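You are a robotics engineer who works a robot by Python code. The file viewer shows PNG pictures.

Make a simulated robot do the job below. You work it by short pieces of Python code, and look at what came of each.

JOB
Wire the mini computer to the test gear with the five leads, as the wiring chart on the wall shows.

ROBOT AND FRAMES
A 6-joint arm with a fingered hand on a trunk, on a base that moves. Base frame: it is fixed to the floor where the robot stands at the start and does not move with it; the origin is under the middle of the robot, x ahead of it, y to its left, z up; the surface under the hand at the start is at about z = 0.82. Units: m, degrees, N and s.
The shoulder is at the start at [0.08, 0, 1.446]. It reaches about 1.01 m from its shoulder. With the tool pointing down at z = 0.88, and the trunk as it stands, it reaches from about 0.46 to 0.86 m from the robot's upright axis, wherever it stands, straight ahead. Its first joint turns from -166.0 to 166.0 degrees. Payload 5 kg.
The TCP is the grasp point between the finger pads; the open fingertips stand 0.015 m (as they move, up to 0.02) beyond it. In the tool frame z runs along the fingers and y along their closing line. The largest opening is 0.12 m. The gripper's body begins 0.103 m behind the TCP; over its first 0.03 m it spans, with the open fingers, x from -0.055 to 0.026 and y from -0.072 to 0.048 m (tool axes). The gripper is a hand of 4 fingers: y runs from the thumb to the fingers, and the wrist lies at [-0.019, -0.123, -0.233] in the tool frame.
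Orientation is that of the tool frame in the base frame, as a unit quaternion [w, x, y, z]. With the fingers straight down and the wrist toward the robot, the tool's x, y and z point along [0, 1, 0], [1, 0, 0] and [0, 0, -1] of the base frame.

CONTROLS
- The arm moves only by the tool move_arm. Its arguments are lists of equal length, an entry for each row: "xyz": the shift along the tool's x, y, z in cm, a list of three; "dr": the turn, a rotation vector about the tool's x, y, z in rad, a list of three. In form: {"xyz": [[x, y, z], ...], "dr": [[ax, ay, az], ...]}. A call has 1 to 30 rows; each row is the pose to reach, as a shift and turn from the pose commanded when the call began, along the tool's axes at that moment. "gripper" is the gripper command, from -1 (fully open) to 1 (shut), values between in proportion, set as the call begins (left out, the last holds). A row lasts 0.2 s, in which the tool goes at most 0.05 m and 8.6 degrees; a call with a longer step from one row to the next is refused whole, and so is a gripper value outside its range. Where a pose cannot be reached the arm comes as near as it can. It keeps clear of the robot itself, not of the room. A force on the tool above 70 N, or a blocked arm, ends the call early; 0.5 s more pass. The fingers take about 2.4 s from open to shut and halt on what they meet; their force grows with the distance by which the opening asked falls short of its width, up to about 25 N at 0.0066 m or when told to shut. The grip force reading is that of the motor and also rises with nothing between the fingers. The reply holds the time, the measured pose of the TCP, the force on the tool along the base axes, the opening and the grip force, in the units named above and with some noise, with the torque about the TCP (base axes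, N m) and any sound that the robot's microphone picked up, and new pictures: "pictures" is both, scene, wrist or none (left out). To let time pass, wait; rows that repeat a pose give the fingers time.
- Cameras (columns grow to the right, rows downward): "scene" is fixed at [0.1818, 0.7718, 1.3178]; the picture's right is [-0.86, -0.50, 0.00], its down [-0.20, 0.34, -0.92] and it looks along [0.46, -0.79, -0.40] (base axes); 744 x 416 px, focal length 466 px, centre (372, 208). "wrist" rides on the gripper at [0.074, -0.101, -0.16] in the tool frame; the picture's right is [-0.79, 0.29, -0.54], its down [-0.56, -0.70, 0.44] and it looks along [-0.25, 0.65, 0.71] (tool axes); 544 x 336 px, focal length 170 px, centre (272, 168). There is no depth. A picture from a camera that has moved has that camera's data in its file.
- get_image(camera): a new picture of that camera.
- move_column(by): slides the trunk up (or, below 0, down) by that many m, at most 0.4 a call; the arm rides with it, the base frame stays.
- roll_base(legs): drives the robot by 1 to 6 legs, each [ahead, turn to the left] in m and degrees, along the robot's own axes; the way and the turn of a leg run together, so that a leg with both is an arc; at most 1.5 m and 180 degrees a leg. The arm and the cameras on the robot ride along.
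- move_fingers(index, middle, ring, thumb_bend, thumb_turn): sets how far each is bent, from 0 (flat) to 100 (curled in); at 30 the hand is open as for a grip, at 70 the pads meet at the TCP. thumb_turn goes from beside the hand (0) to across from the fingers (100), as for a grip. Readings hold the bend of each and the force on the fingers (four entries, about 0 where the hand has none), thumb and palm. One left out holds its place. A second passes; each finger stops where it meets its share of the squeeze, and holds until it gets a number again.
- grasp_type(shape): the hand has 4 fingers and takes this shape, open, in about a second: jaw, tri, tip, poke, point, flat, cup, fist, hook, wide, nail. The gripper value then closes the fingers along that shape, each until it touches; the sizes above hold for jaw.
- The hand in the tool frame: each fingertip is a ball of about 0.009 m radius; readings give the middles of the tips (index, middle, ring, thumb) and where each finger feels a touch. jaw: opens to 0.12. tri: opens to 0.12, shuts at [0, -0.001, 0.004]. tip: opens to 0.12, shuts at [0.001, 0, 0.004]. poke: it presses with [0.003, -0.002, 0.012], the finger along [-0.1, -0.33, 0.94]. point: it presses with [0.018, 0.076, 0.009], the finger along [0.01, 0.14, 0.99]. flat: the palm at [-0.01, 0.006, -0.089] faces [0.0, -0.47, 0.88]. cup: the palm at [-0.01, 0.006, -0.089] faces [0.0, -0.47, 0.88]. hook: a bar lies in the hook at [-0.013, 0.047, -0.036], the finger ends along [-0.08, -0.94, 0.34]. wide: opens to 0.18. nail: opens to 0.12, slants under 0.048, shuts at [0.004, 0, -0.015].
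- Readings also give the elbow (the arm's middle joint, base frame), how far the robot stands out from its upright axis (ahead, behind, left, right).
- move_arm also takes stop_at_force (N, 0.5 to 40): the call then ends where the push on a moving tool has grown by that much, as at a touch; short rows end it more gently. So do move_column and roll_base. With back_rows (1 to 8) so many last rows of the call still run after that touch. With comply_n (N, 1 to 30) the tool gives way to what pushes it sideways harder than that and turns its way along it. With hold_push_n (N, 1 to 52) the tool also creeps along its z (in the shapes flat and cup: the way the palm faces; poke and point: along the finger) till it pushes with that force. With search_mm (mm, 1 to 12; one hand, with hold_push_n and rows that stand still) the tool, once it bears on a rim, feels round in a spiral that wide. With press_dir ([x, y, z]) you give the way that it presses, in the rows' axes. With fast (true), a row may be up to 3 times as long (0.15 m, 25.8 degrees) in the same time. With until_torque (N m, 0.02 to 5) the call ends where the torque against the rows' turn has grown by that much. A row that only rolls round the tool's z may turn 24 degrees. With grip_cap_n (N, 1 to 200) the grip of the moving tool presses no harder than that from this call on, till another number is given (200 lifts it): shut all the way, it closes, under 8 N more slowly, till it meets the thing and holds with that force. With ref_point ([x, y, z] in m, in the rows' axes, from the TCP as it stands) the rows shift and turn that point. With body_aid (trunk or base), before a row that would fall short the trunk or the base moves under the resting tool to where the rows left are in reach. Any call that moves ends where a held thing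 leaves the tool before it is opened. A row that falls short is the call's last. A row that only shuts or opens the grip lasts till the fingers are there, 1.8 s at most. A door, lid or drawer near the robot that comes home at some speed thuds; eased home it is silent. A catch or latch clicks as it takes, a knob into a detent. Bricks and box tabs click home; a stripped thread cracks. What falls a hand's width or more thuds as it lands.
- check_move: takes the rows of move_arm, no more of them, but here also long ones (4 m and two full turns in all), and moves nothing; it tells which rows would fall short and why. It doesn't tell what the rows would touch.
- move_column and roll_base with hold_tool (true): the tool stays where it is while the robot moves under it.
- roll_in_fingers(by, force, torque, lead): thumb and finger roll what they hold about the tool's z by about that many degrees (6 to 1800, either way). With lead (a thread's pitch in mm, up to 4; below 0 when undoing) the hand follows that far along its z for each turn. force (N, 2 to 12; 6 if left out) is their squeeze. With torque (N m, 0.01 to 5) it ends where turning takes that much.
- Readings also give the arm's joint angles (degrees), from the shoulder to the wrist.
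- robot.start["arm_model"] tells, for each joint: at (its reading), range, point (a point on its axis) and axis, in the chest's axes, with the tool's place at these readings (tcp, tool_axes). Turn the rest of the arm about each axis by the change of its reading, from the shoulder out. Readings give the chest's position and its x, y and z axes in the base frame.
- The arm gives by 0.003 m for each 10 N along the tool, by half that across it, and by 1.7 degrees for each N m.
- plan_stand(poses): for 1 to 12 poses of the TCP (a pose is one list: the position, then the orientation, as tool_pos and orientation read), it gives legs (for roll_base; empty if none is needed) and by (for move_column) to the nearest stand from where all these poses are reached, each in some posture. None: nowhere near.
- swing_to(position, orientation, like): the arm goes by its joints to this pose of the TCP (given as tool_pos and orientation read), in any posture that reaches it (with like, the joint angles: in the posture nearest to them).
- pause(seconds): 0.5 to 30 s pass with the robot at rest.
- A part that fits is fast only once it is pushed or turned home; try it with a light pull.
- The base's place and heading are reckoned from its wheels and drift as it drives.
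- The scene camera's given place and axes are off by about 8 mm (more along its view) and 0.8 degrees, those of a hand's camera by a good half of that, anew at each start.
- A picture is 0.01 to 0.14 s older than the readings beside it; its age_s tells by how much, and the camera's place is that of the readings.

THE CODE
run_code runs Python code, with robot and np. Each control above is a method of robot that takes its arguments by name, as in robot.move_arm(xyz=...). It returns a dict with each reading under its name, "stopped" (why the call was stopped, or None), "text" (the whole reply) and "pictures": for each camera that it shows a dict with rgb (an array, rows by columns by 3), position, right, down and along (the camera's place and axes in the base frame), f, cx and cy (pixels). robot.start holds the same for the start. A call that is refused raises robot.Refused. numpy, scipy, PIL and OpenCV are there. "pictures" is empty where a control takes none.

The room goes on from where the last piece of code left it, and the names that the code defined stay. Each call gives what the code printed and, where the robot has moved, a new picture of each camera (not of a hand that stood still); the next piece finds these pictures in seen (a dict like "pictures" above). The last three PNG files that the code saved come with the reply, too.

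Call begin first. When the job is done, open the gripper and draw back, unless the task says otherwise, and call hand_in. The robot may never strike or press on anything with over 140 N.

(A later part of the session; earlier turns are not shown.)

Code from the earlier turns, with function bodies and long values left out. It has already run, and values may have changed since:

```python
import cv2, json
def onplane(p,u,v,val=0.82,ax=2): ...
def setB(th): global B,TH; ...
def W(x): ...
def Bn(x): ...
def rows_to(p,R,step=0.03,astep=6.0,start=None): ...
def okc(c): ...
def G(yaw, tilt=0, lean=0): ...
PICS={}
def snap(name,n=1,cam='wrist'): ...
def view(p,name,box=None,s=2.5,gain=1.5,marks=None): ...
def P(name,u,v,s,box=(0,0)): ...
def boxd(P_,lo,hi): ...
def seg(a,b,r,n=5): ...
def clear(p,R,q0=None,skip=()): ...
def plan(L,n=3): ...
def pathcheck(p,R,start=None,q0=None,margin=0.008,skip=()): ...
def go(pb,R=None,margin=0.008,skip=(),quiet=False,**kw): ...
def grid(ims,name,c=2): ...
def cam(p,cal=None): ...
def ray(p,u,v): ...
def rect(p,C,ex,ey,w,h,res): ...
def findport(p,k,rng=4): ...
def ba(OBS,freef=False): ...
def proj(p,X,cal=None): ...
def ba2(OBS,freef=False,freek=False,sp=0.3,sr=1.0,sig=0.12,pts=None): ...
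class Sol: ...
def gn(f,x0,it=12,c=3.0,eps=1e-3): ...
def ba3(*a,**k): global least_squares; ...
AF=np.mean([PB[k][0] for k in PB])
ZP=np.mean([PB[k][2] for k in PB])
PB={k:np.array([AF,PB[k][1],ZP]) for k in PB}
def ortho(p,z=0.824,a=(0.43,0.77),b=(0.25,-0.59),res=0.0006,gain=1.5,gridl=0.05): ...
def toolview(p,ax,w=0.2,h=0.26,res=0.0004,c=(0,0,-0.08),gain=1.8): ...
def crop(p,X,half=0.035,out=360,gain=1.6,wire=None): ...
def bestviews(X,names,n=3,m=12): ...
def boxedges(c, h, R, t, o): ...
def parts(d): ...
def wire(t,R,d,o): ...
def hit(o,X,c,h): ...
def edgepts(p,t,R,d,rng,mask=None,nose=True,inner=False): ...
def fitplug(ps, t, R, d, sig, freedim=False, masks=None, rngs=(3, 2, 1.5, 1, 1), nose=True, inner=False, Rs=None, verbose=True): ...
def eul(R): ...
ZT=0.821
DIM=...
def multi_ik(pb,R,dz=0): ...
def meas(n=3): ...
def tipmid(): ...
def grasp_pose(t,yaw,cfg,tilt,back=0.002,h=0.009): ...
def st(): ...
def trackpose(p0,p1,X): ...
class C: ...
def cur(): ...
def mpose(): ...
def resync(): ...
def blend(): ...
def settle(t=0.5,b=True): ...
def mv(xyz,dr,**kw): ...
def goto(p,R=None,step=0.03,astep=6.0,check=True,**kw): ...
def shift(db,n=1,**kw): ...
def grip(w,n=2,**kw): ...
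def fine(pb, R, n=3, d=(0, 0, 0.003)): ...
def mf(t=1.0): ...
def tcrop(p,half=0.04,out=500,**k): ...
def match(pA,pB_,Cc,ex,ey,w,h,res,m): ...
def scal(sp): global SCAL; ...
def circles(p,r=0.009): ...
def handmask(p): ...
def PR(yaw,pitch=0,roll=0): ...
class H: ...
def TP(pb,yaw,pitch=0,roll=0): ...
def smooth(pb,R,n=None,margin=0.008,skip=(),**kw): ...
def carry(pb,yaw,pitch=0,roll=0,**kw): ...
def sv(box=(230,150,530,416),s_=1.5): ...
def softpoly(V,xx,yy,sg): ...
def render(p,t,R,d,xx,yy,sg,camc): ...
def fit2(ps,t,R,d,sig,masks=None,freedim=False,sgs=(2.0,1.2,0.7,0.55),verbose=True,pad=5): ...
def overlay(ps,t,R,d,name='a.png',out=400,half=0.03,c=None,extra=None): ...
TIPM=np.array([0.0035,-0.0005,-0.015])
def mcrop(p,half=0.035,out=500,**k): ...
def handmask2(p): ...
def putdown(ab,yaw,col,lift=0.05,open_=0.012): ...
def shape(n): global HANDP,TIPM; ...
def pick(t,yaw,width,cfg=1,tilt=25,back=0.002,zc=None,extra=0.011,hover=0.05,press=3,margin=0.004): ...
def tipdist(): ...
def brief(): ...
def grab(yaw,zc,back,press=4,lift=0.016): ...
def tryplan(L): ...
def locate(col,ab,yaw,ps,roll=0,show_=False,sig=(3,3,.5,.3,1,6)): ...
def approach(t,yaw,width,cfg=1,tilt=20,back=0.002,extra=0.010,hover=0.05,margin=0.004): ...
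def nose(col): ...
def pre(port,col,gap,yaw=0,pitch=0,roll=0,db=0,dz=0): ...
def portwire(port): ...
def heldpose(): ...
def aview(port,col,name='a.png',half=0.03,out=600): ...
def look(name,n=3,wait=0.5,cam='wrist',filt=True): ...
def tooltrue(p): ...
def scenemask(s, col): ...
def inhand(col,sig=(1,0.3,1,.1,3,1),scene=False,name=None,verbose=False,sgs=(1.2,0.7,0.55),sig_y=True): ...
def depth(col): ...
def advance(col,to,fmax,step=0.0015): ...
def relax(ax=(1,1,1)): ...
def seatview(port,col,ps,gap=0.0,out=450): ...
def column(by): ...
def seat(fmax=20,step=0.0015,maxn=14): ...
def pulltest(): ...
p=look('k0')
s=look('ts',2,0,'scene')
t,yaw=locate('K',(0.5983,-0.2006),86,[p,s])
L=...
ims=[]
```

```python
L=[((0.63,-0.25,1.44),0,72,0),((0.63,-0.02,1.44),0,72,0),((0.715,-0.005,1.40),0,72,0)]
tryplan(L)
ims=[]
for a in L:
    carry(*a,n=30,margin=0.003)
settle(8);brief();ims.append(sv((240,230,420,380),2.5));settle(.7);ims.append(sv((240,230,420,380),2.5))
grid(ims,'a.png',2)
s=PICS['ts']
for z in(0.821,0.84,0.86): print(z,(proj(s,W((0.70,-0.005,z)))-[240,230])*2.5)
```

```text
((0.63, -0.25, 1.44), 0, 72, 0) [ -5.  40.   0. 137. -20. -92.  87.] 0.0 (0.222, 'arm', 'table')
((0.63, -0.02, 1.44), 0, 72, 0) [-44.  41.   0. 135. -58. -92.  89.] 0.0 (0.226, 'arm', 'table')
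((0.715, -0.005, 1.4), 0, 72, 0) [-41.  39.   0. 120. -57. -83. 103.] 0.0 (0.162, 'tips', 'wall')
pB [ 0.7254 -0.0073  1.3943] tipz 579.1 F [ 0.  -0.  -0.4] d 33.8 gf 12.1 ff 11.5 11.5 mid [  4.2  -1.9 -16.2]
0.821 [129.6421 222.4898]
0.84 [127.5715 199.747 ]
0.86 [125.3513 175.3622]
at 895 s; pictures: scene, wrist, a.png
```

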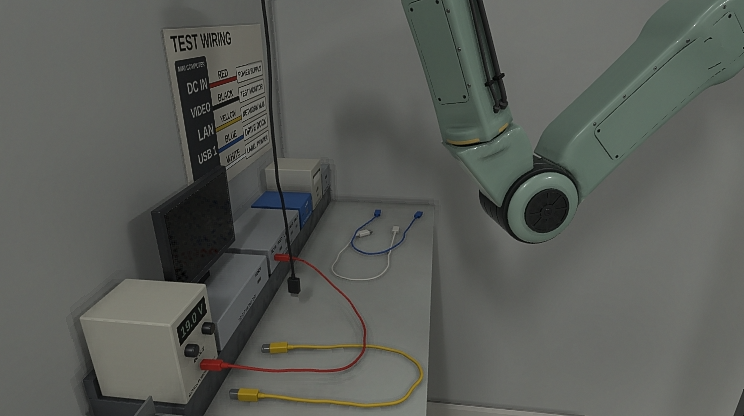

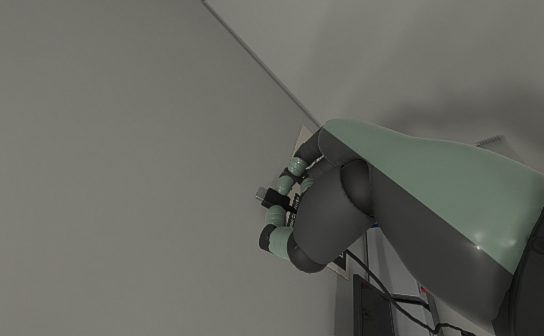

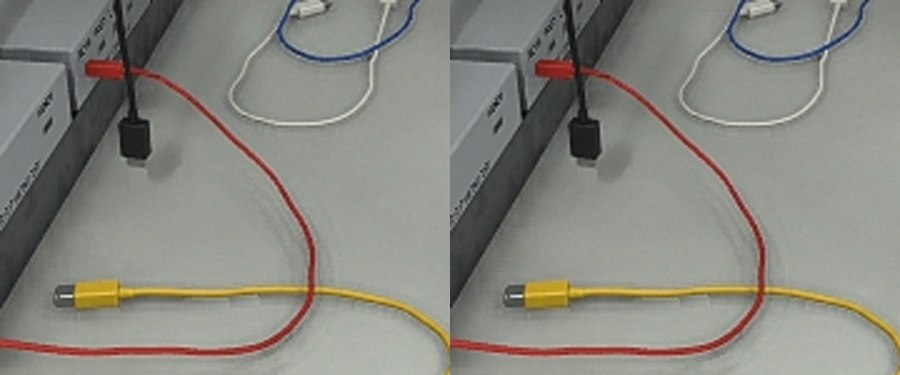

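```python
ims=[];bx=(240,230,420,380)
carry((0.69,0.05,1.395),0,72,0,n=25);settle(2);ims.append(sv(bx,2))
carry((0.685,0.045,1.368),0,72,0,n=14);settle(1);ims.append(sv(bx,2))
carry((0.64,-0.0,1.345),0,72,0,n=14);settle(1);ims.append(sv(bx,2))
carry((0.60,-0.03,1.31),0,70,0,n=14);settle(1);ims.append(sv(bx,2));brief()
grid(ims,'a.png',4)
```

```text
pB [ 0.6103 -0.0311  1.3041] tipz 489.4 F [-0.3 -0.1 -0.4] d 33.8 gf 12.2 ff 11.5 11.6 mid [  4.2  -1.9 -16.2]
at 915 s; pictures: scene, wrist, a.png
```

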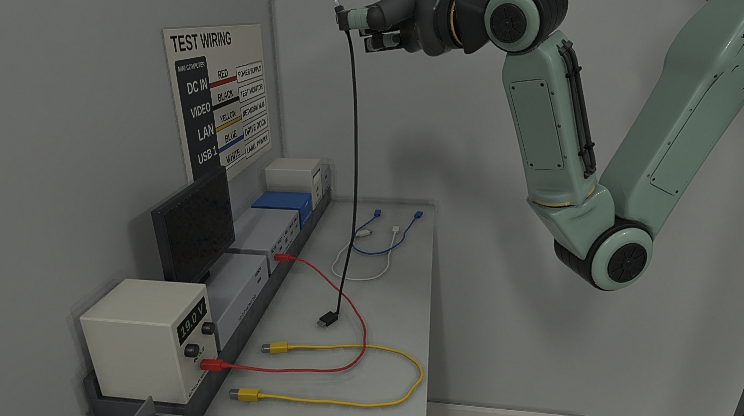

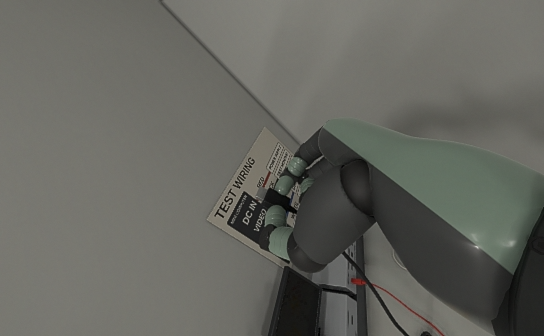

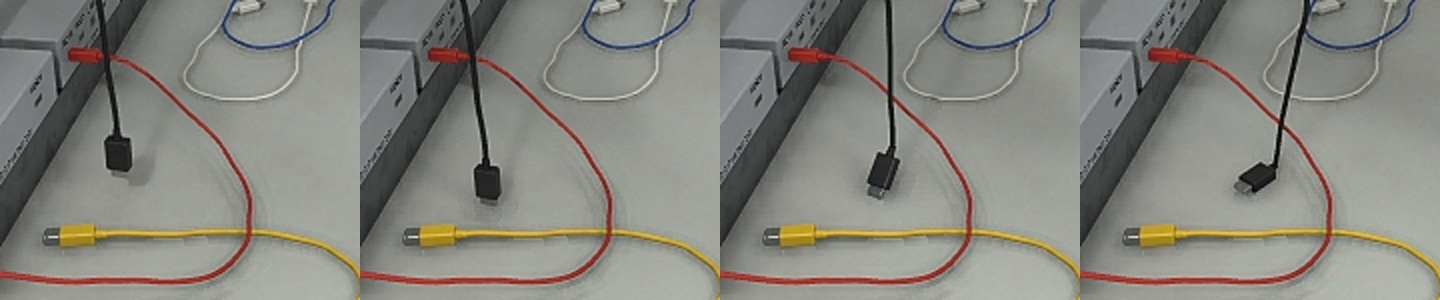

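```python
ims=[]
L=[((0.56,-0.10,1.17),0,60,0),((0.59,-0.15,1.03),0,35,0),((0.66,-0.09,0.97),0,15,0),((0.69,-0.01,0.92),0,5,0)]
tryplan(L)
for a in L:
    carry(*a,n=18,margin=0.003);ims.append(sv((240,200,460,400),1.6))
grid(ims,'b.png',4)
smooth(*pre('mon','K',0.015,pitch=5),margin=0.002)
fine(*pre('mon','K',0.005,pitch=5),3,d=(-0.003,0,0));brief()
inhand('K',sig=(1,.3,1,.05,.05,.5));aview('mon','K');print(PB['mon'])
```

```text
((0.56, -0.1, 1.17), 0, 60, 0) [-33.  -2.   0. 142. -49. -77. 108.] 0.0 (0.252, 'tips', 'monitor')
((0.59, -0.15, 1.03), 0, 35, 0) [-22.   1.   0. 128. -37. -83.  94.] 0.0 (0.19, 'tips', 'low')
((0.66, -0.09, 0.97), 0, 15, 0) [-30.  17.   0. 105. -41. -98.  91.] 0.0 (0.099, 'tips', 'low')
((0.69, -0.01, 0.92), 0, 5, 0) [ -37.   26.    0.   86.  -41. -102.   98.] 0.0 (0.055, 'tips', 'low')
pB [ 0.7238 -0.0082  0.8815] tipz 76.9 F [-0.1 -0.1 -0.1] d 33.6 gf 11.9 ff 11.5 11.6 mid [  4.2  -1.8 -15.8]
held: off [  5.2  -1.6 -11.1] rel tips [ 1.9 -0.2 -4.4] ypr [-1.4 -4.9 -0.2] nose [748.   -7.9 895. ] d 33.6 gf 11.8
[ 0.7528 -0.0063  0.8957]
at 937 s; pictures: scene, wrist, b.png, a.png
```

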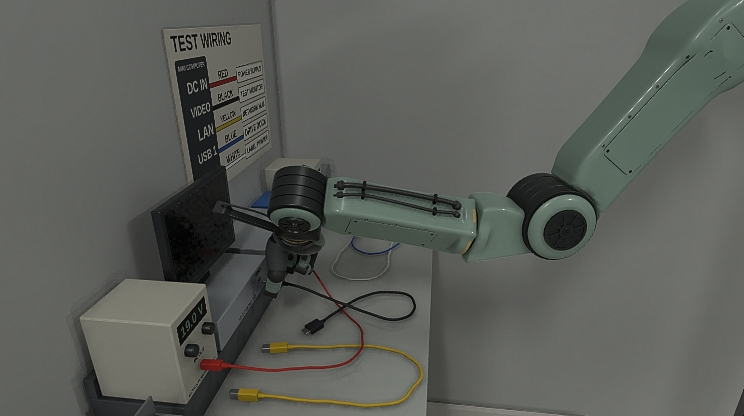

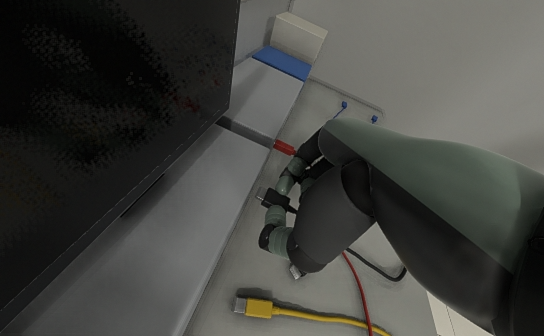

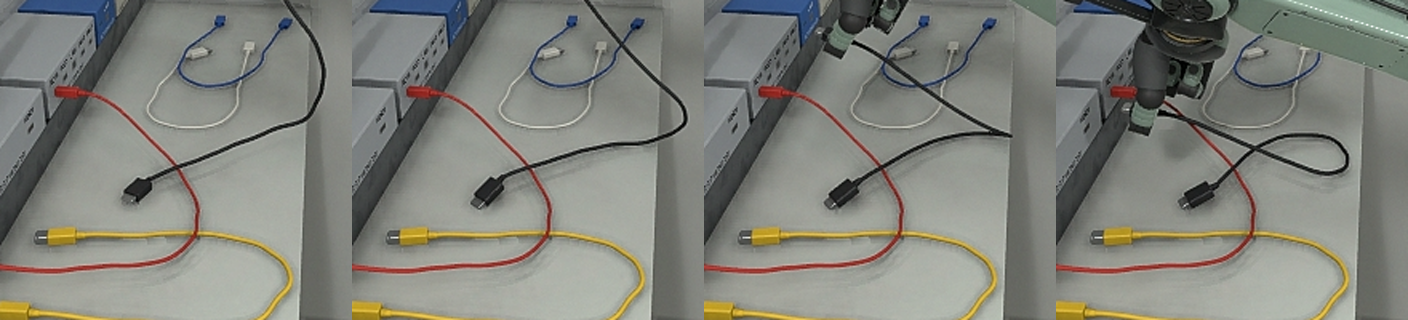

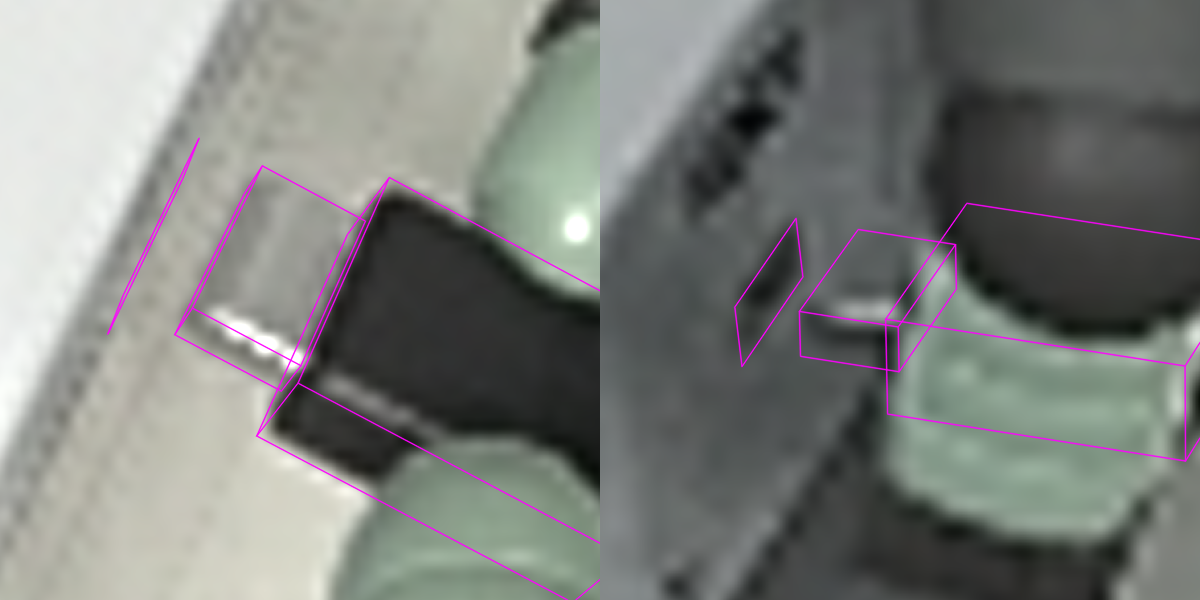

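```python
goto(W(pre('mon','K',0.002,pitch=5,dz=-0.0005)[0]),pre('mon','K',0.002,pitch=5)[1]);settle()
advance('K',6.5,5);brief();aview('mon','K')
```

```text
[(-0.4, (0.1, 0.4, 0.0)), (1.1, (-0.5, -0.3, -0.8)), (2.6, (-0.8, -0.3, -0.6)), (4.1, (-3.2, -0.3, -0.7)), (5.6, (-5.7, -0.9, -0.0))]
pB [ 0.7344 -0.0081  0.8812] tipz 76.7 F [-5.7 -0.9 -0. ] d 34.3 gf 11.8 ff 11.9 11.5 mid [  3.6  -2.1 -16.2]
at 944 s; pictures: scene, wrist, a.png
```

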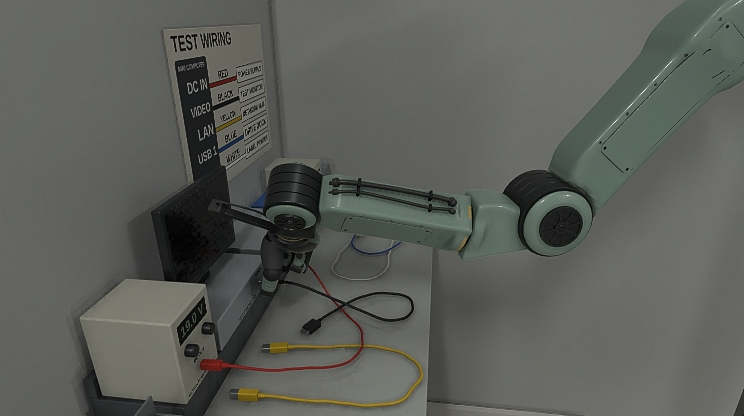

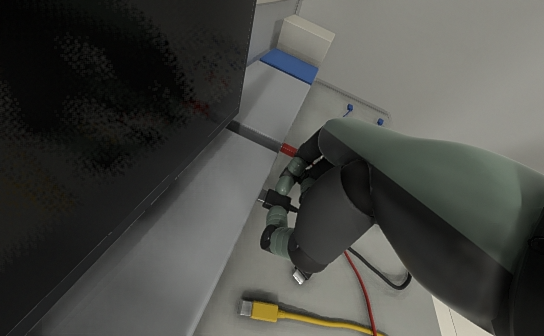

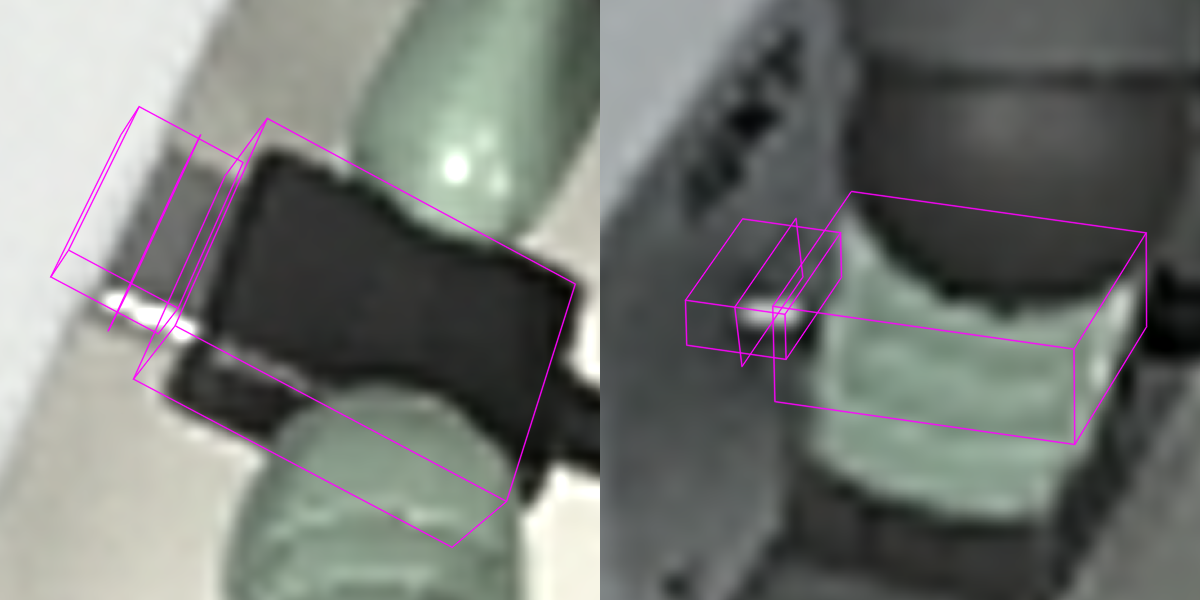

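```python
def realdepth(port,col,ps=None,name=None,d0=None):
    ps=ps or [look('q',3,filt=False)]
    t=W(PB[port]-[nose(col)-(d0 if d0 is not None else 0.004),0,0])
    t,Rp,d=fit2(ps,t,B,DIM[col],(4,1,.3,.05,.5,1),[handmask2(x) for x in ps],sgs=(2,1.2,.7,.55),verbose=False)
    dp=(Bn(t+Rp[:,0]*nose(col))[0]-AF)*1000;print('real depth',round(dp,1),'centre',(Bn(t)-PB[port]).round(4),eul(Rp).round(1))
    H.im=[crop(x,t,0.03,400,gain=1.9,wire=wire(t,Rp,d,cam(x)[0]))[0] for x in ps]
    if name: grid(H.im,name,len(ps))
    return t,Rp
grip(0,2,grip_cap_n=200)
advance('K',8.6,10);print(relax());brief();realdepth('mon','K',name='a.png')
```

```text
[(6.8, (-5.3, -1.5, -0.1)), (8.3, (-7.5, -0.1, 0.3))]
[-0.1751  2.0767 -1.12  ]
pB [ 0.7335 -0.0086  0.8823] tipz 78.1 F [-0.3  1.  -0.8] d 32.4 gf 24.9 ff 22.5 24.3 mid [  5.5  -1.9 -15.8]
real depth 4.4 centre [-0.0181 -0.0004 -0.0008] [-1.9  0.1  0. ]
at 953 s; pictures: scene, wrist, a.png
```

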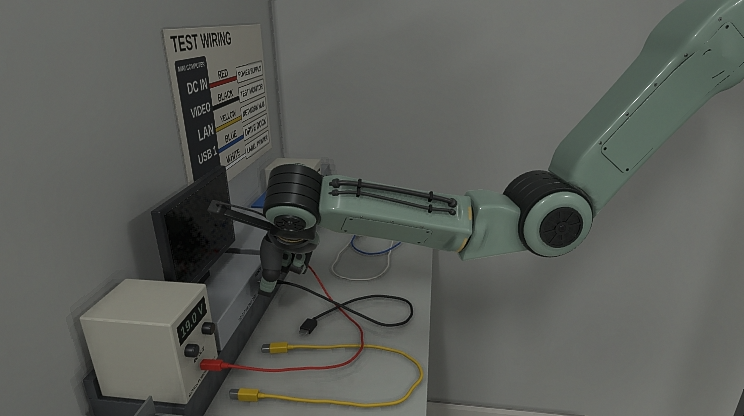

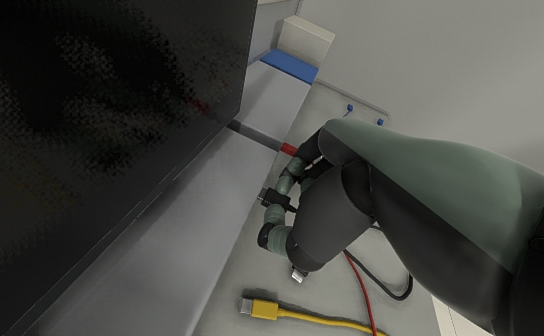

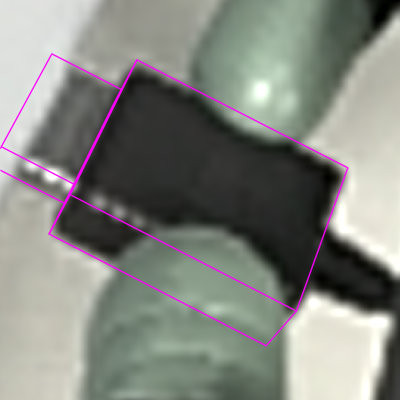

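```python
def release_up(w,back=0.015,up=0.04):
    grip(w,3);settle();shift((-back*0.3,0,up*0.5),2);shift((-back*0.7,0,up*0.5),2);settle()
release_up(0.027)
shape('tip');grip(0.028,3)
def regrip_pose(t,tilt,back,dz=0.0005):
    R=G(0,tilt);return Bn(t)+[-back,0,dz]-Bn(R@TIPM),R
t=W(PB['mon']-[nose('K')-0.0044,0,0]);pb,R=regrip_pose(t,30,0.004)
go(pb+[-0.015,0,0.03],R,quiet=True,margin=0.002);p=look('q2');s=look('ts',3,0,'scene')
t,Rp=realdepth('mon','K',[p,s],'a.png')
```

```text
real depth 2.5 centre [-0.02    0.003   0.0002] [ 1.  0. -0.]
at 962 s; pictures: scene, wrist, a.png
```

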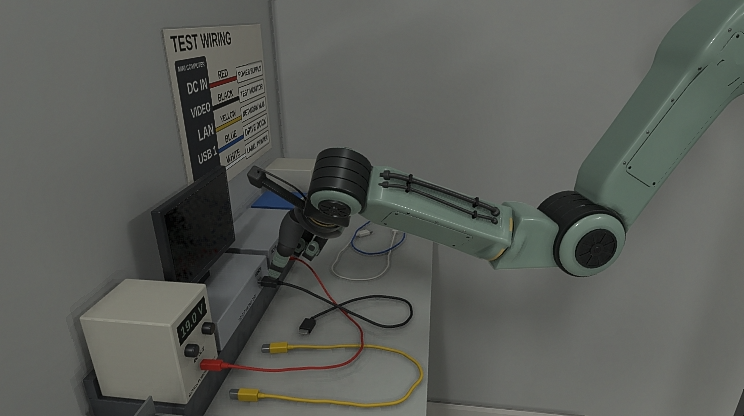

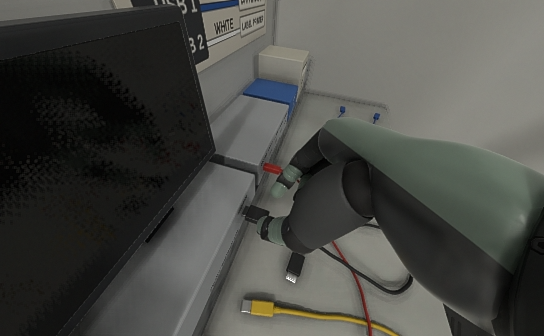

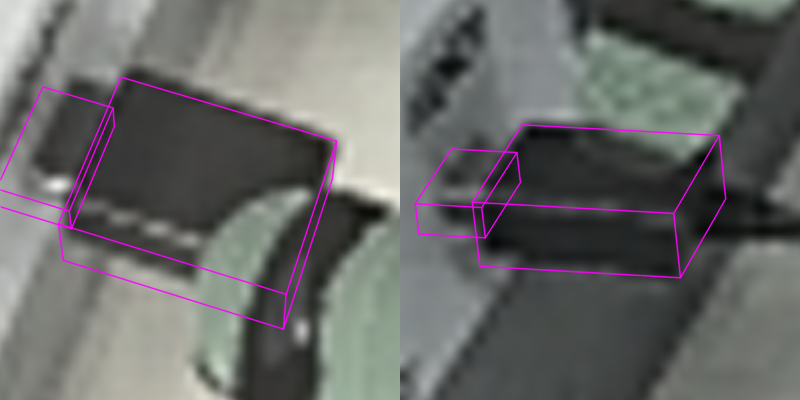

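```python
_hm2=handmask2
def handmask2(p):
    m=_hm2(p)
    if p['rgb'].shape[1]<600 and p['st']['shape']=='tip':
        f=np.array(p['st']['fingertips']);pos,R=p['tool']
        for X,r in((f[3]+[0.001,-0.014,-0.025],0.0125),(f[3]+[0.001,-0.018,-0.04],0.014),(f[0]+[0.003,0.010,-0.018],0.011)):
            c=pos+R@X;o,Rc,ff,_=cam(p);u=proj(p,c);cv2.circle(m,(int(round(u[0])),int(round(u[1]))),int(round(ff*r/((c-o)@Rc[:,2]))),1,-1)
    return m
def regrip(port,col,dp,tilt,back):
    t=W(PB[port]-[nose(col)-dp,0,0]);pb,R=regrip_pose(t,tilt,back)
    fine(pb,R,3,d=(-0.002,0,0.007));look('q',1)
    grip(0,6,grip_cap_n=6);mf();brief();grip(0,2,grip_cap_n=200);print(relax((1,1,1)));brief()
    look('q',1);t2,Rp=realdepth(port,col,[PICS['q']],d0=dp);ims=H.im
    t=W([Bn(t2)[0],PB[port][1],ZP]);H.off=C.R.T@(t-C.p);H.Rrel=B.T@C.R
    log=[]
    for i in range(7):
        shift((-0.0015,0,0));log.append(tuple(float(x) for x in mf(0.5).round(1)))
    print(log);shift((-0.006,0,0));settle();brief()
    print('off at socket',(H.off*1000).round(1));sav=(H.off.copy(),H.Rrel.copy())
    inhand(col,sig=(1,.3,1,.05,.05,.5));grid(ims+H.im,'a.png',2);return sav
sav=regrip('mon','K',0.004,30,0.004)
```

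```text
pB [ 0.7267 -0.007   0.8993] tipz 75.4 F [0.1 0.  0. ] d 33.7 gf 5.8 ff 5.0 5.2 mid [ 0.8 -0.3  3.8]
[ 0.5838  0.2172 -0.05  ]
pB [ 0.7267 -0.007   0.8993] tipz 75.3 F [ 0.6  0.2 -0. ] d 31.3 gf 24.9 ff 23.1 23.6 mid [0.1 1.2 3.6]
real depth 6.3 centre [-0.0162 -0.0015  0.0002] [-0.9  0.3 -0. ]
[(2.5, 1.2, -0.0), (0.1, 0.1, -0.2), (0.2, -0.2, 0.2), (-0.3, -0.1, -0.3), (-0.1, 0.2, -0.3), (-0.3, -0.2, 0.1), (0.0, 0.1, -0.2)]
pB [ 0.7109 -0.0069  0.8991] tipz 75.9 F [ 0.2  0.2 -0.3] d 31.4 gf 25.2 ff 25.3 25.3 mid [ 2.1 -0.5  3.7]
off at socket [ 7.  -0.7  8.2]
held: off [4.4 0.3 8.1] rel tips [ 4.1 -0.6 -2.5] ypr [ 3.1  0.  -0. ] nose [741.2  -5.9 894. ] d 31.8 gf 24.3
at 981 s; pictures: scene, wrist, a.png
```

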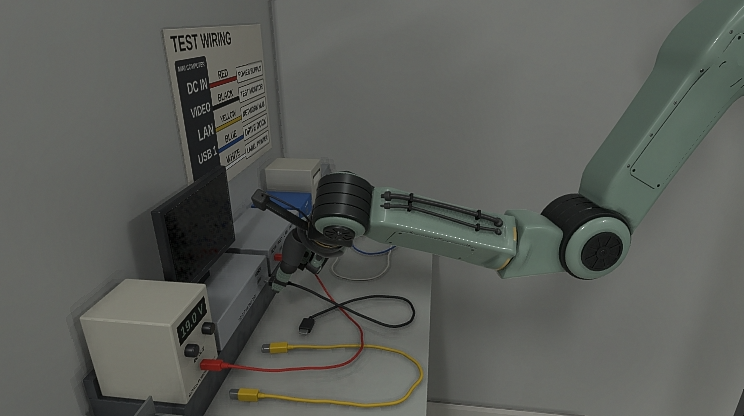

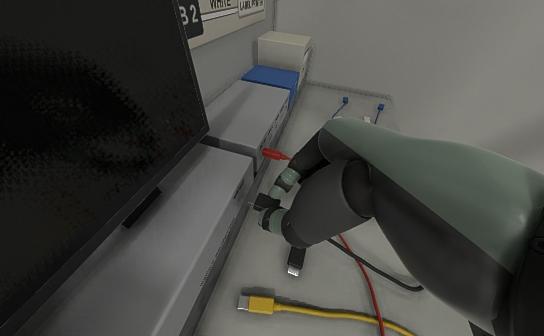

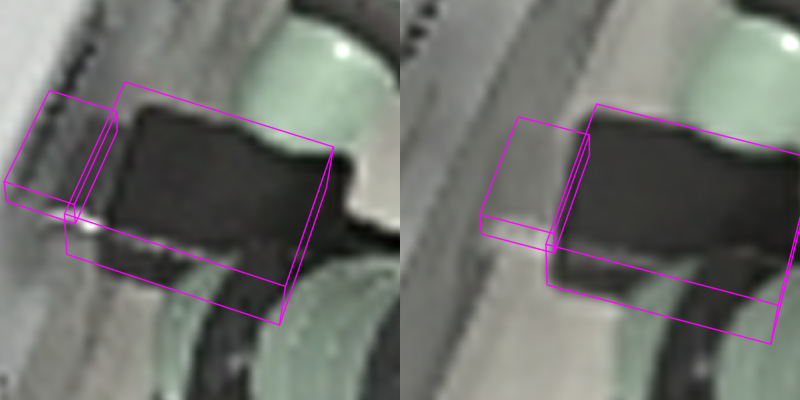

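```python
H.Rrel=sav[1];H.off=sav[0]+H.Rrel.T@[-0.0032,0,0]
smooth(*pre('mon','K',0.025,dz=0.035),margin=0.002)
smooth(*pre('vid','K',0.03,dz=0.035),margin=0.002)
smooth(*pre('vid','K',0.02),margin=0.002);settle()
fine(*pre('vid','K',0.004),3,d=(-0.003,0,0));brief();aview('vid','K')
```

```text
pB [ 0.719  -0.1269  0.8993] tipz 75.1 F [-0.  -0.1 -0.4] d 32.9 gf 25.6 ff 22.8 22.8 mid [ 0.5 -0.6  3.9]
at 992 s; pictures: scene, wrist, a.png
```

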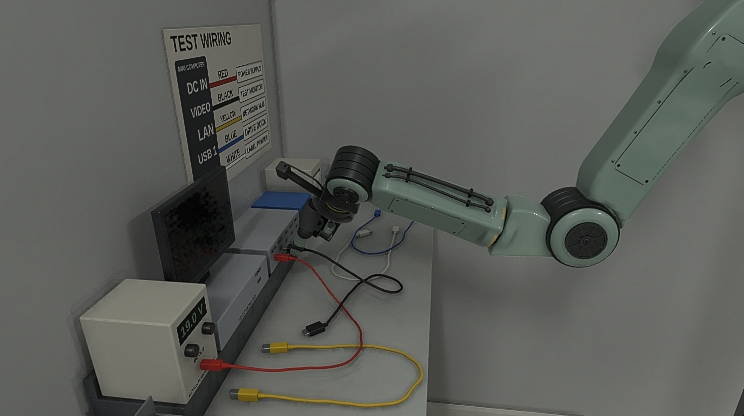

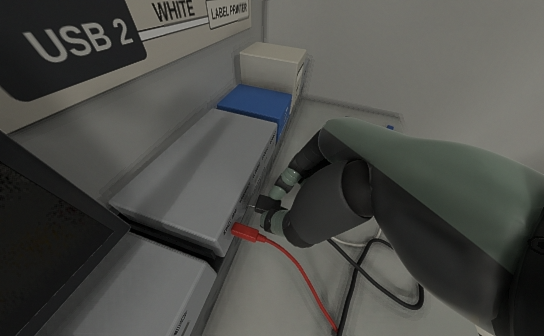

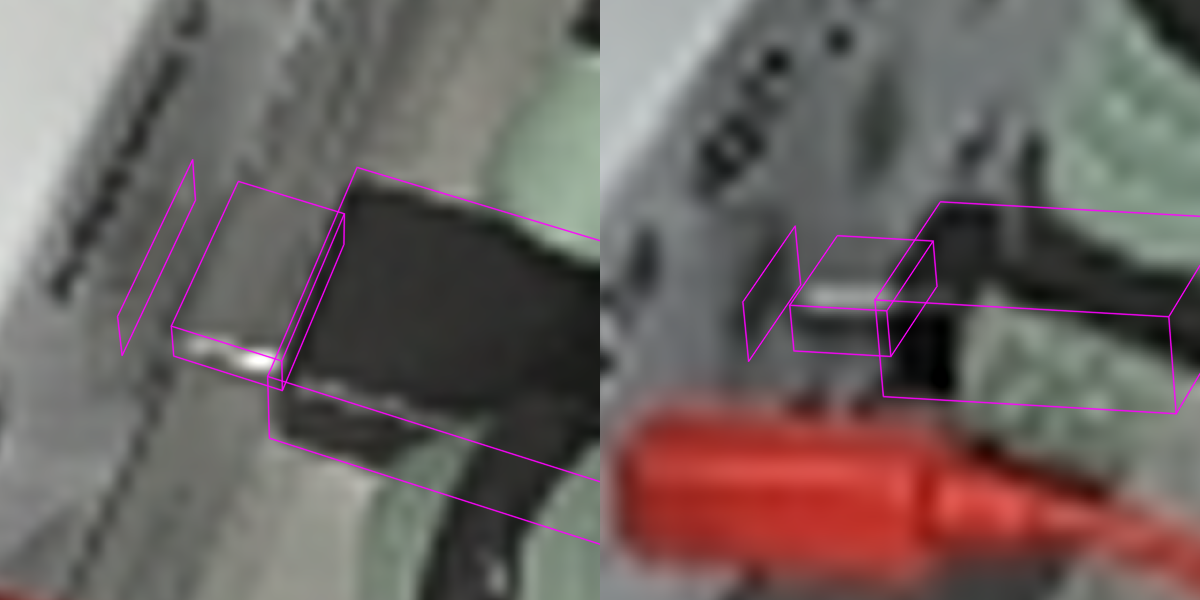

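```python
F=advance('K',4,4.5)
if depth('K')>3.5 and abs(F[0])<4.5:
    ok=seat(22);brief()
aview('vid','K')
```

```text
[(-2.5, (0.1, 0.0, -0.0)), (-1.0, (-0.3, 0.3, -0.2)), (0.5, (-1.1, 0.7, -0.2)), (2.0, (-3.1, 1.3, -0.6)), (3.5, (-4.5, 0.4, -0.8))]
at 999 s; pictures: scene, wrist, a.png
```

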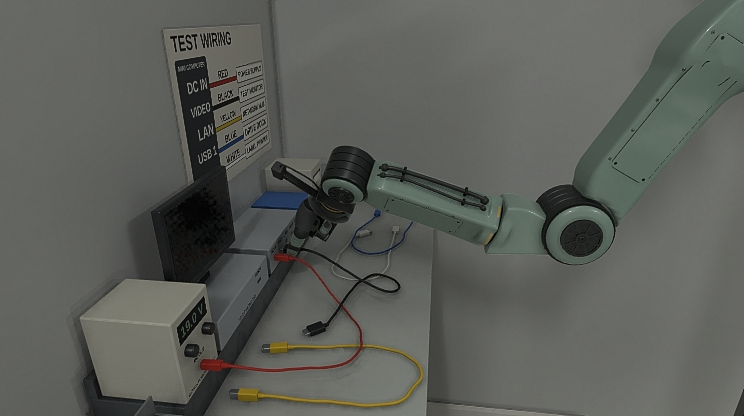

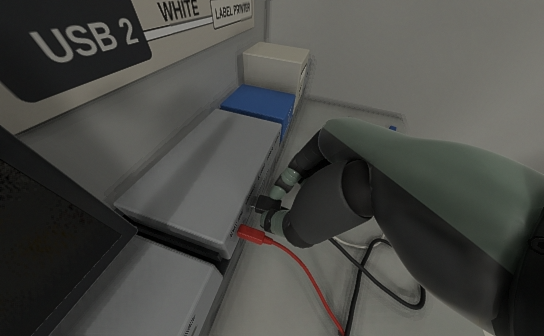

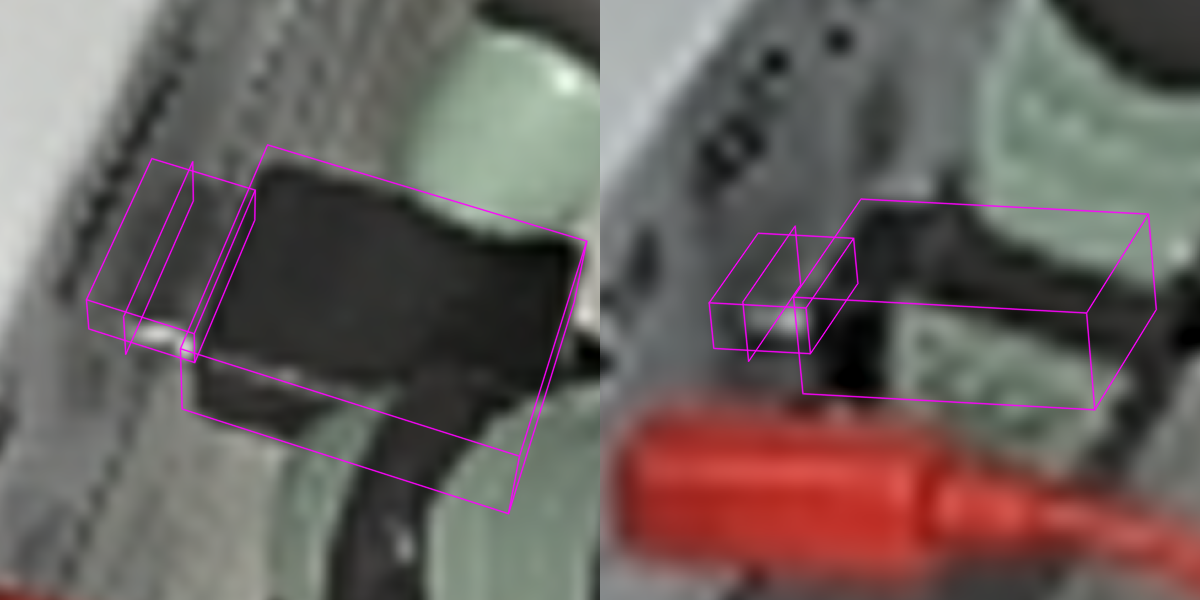

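```python
ok=seat(20);brief();aview('vid','K')
```

```text
>> heard: snap
[(-6.0, 0.1, -0.1), (-6.9, 0.3, -0.3), (-8.8, 1.2, -0.4), (-11.5, 0.8, 0.2), (-11.8, -0.3, -0.0), (-8.1, 3.8, 1.1), (-9.4, 3.6, 0.8), 'SOUND', (-10.2, 3.6, 1.5), (-12.4, 2.7, 2.1)]
pB [ 0.7403 -0.127   0.8994] tipz 75.9 F [-12.4   2.7   2.1] d 33.3 gf 24.6 ff 22.1 24.6 mid [ 1.1 -0.6  3.4]
resync [-0.0048  0.0009  0.0003]
at 1010 s; pictures: scene, wrist, a.png
```

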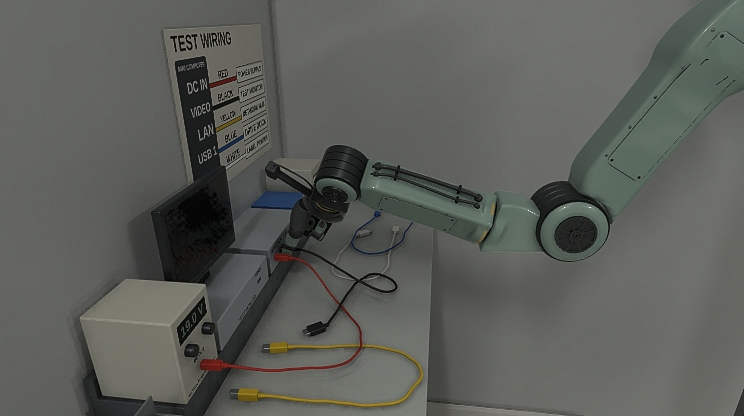

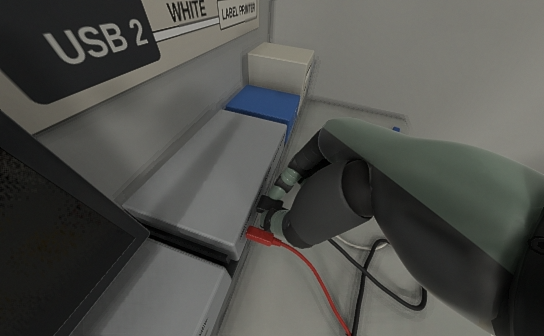

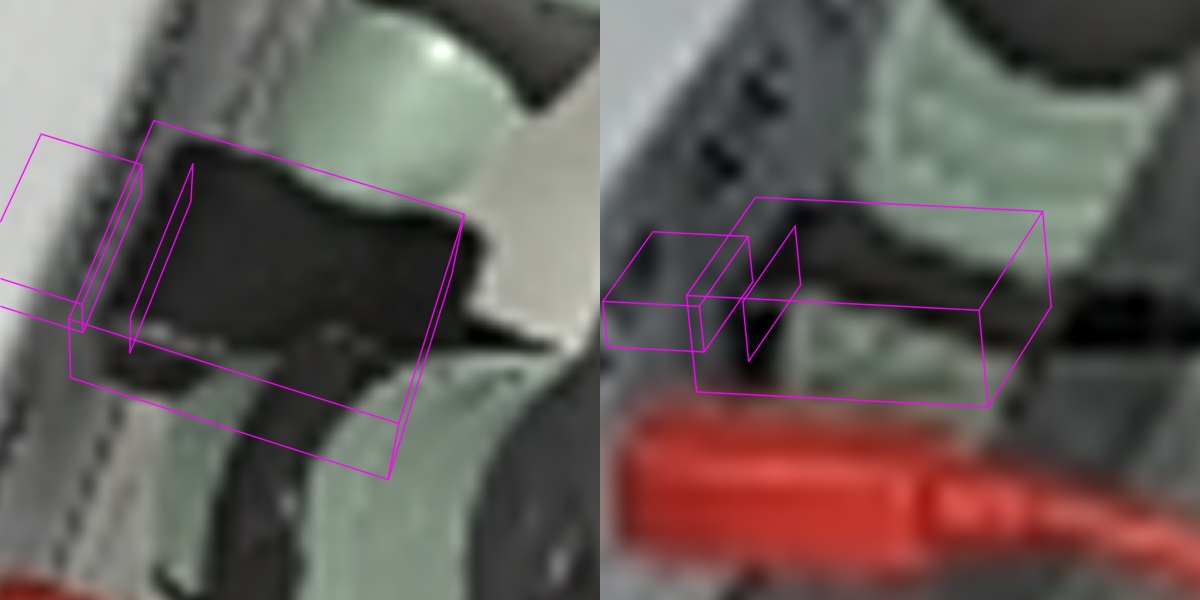

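```python
pulltest();grip(0.0235,3);print(mf().round(1));resync();brief();shift((-0.004,0,0.015),3);shift((-0.015,0,0.03),3);settle()
go((0.67,-0.14,0.95),G(30,25,5),quiet=True);p=look('q2');s=look('ts',3,0,'scene');ims=seatview('vid','K',[p,s],out=300)
shape('nail');grip(0.028)
go((0.64,-0.06,0.94),G(60,15,5),quiet=True);p=look('k1');s=look('ts',3,0,'scene')
ab=Bn(onplane(s,315,329,0.826))[:2];print(ab)
grid(ims+[ortho(p,0.826,(0.46,0.77),(0.15,-0.2),0.0006)],'a.png',3)
```

```text
pull [ 3.1 -1.3  1.5] moved [ 1.1 -0.7  0. ]
[-0.7 -3.8  1.8]
pB [ 0.7346 -0.1266  0.9011] tipz 76.7 F [-0.7 -3.8  1.8] d 40.8 gf 0.0 ff 0.1 4.4 mid [ 0.7 -1.   4.4]
[0.6507 0.0239]
at 1035 s; pictures: scene, wrist, a.png
```

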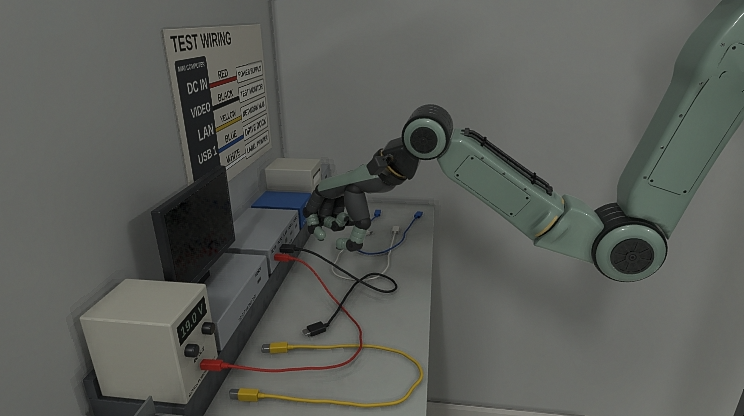

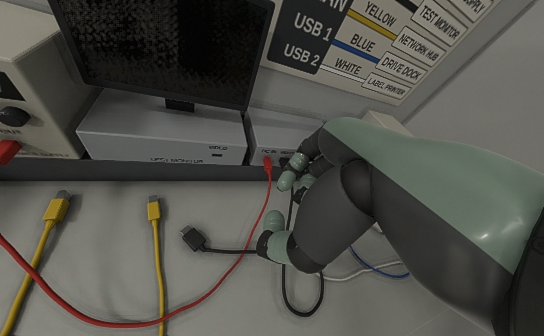

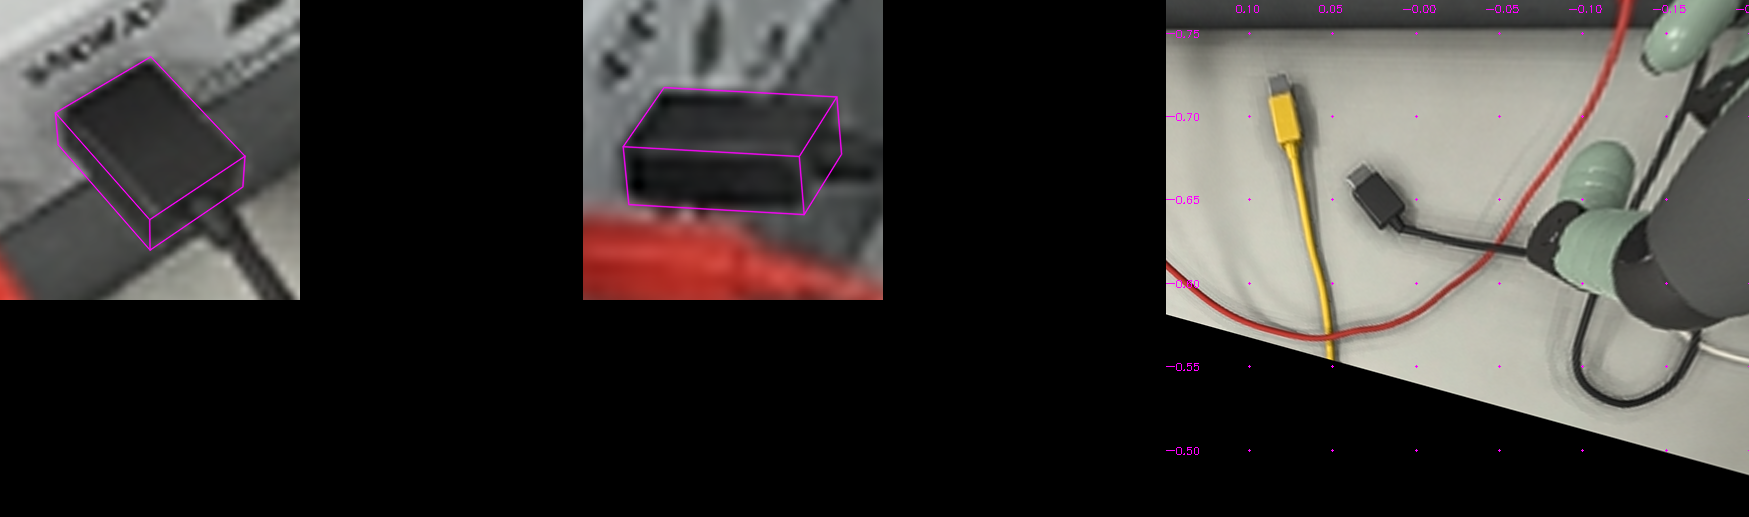

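```python
t,yaw=locate('K',(0.651,0.023),35,[p,s]);ims=H.im
go((0.60,-0.2,0.95),G(75,10,0),quiet=True);p2=look('k2');s=look('ts',4,0,'scene')
grid([view(p2,None,(60,130,280,330),3.2),view(s,None,(280,235,410,345),5.5)],'a.png')
```

```text
fit rms 0.42 dx [-1.5 -0.  -0.5  0.2  0.1  4. ] sd [0.05 0.06 0.08 0.27 0.36 0.23]
K [0.6498 0.0221 0.8257] [39.   0.1  0.2]
at 1037 s; pictures: scene, wrist, a.png
```

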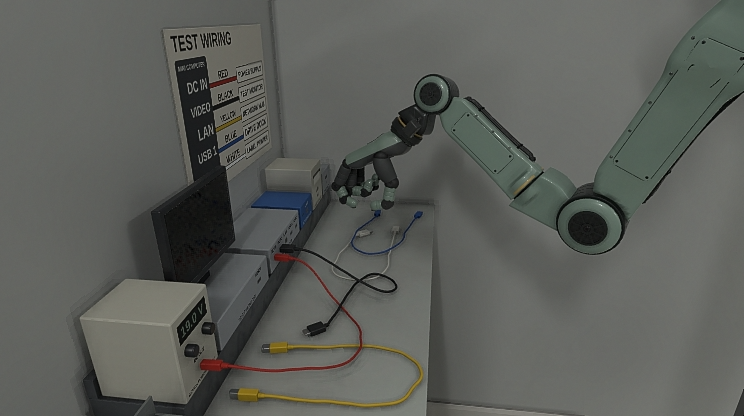

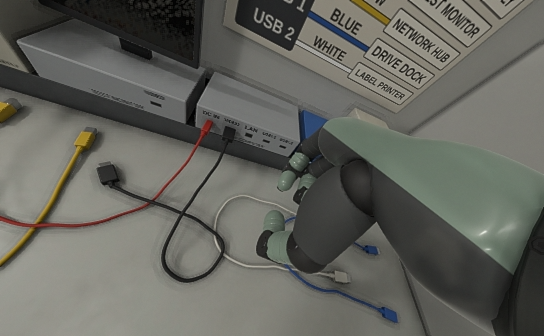

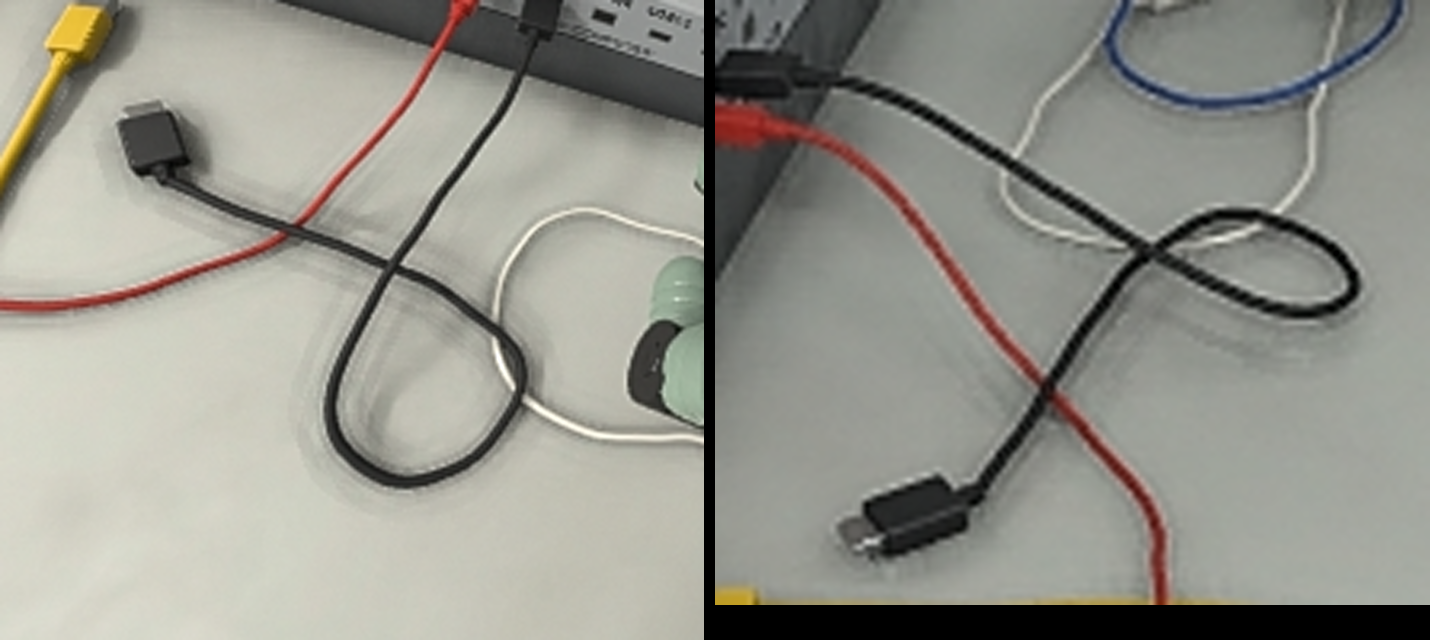

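```python
def ontable(col,sig=(2,1.5,.05,.05,.05,3)):
    # pose of the gripped plug while it still lies on the table
    p=look('ot',3,filt=False);pos,R=p['tool'];t,Rp=heldpose();t=pos+R@H.off;t[2]=ZT+DIM[col][2]/2000+0.0002
    t,Rp,d=fit2([p],t,PR(eul(Rp)[0]),DIM[col],sig,[handmask2(p)],sgs=(1.2,.7,.55),verbose=False)
    return R.T@(t-pos),Rp.T@R
go((0.63,-0.05,0.94),G(50,20,0),quiet=True)
approach(t,yaw,0.0195,tilt=22,back=0.003,extra=0.009);grab(yaw,0.826,0.003);grip(0,2,grip_cap_n=14);brief()
inhand('K',sig=(1,.3,1,.05,.05,.5))
carry((0.68,0.0,0.885),10,margin=0.002,n=14)
smooth(*pre('mon','K',0.018),margin=0.002);settle()
fine(*pre('mon','K',0.005),3,d=(-0.003,0,0));brief()
inhand('K',sig=(1,.3,1,.05,.05,.5));aview('mon','K');print(PB['mon'])
```

```text
touch
pB [0.6505 0.0204 0.8152] tipz 10.1 F [0.2 0.9 0.4] d 47.2 gf 0.1 ff 0.0 0.3 mid [  3.7  -0.3 -15.7]
pB [0.6493 0.0191 0.8138] tipz 8.7 F [-0.2  0.5  3.7] d 36.4 gf 5.0 ff 6.3 7.3 mid [  4.2  -2.5 -15.4]
pB [0.6493 0.0191 0.8138] tipz 9.8 F [-0.6  0.6  4.6] d 34.0 gf 10.1 ff 8.8 11.1 mid [  4.4  -2.4 -16.6]
pB [0.6501 0.0195 0.8279] tipz 23.6 F [ 0.3  0.1 -0.6] d 35.0 gf 4.6 ff 5.5 5.6 mid [  4.   -2.8 -16.4]
pB [0.6501 0.0195 0.8279] tipz 22.7 F [-0.1  0.  -0.2] d 34.5 gf 5.9 ff 6.2 6.0 mid [  4.   -2.4 -15.4]
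held: off [  3.8  -1.9 -12. ] rel tips [ 1.2 -0.4 -3.3] ypr [36.5 -0.   0.2] nose [666.3  34.1 840. ] d 34.5 gf 6.1
pB [ 0.7259 -0.008   0.8831] tipz 77.9 F [-0.   0.1 -0.4] d 34.5 gf 6.2 ff 6.1 6.1 mid [  4.   -2.4 -15.4]
held: off [  3.9  -2.2 -12.4] rel tips [ 1.1 -0.2 -2.9] ypr [-1.7 -0.1  0.2] nose [747.3  -6.6 895.8] d 34.5 gf 5.9
[ 0.7528 -0.0063  0.8957]
at 1065 s; pictures: scene, wrist, a.png
```

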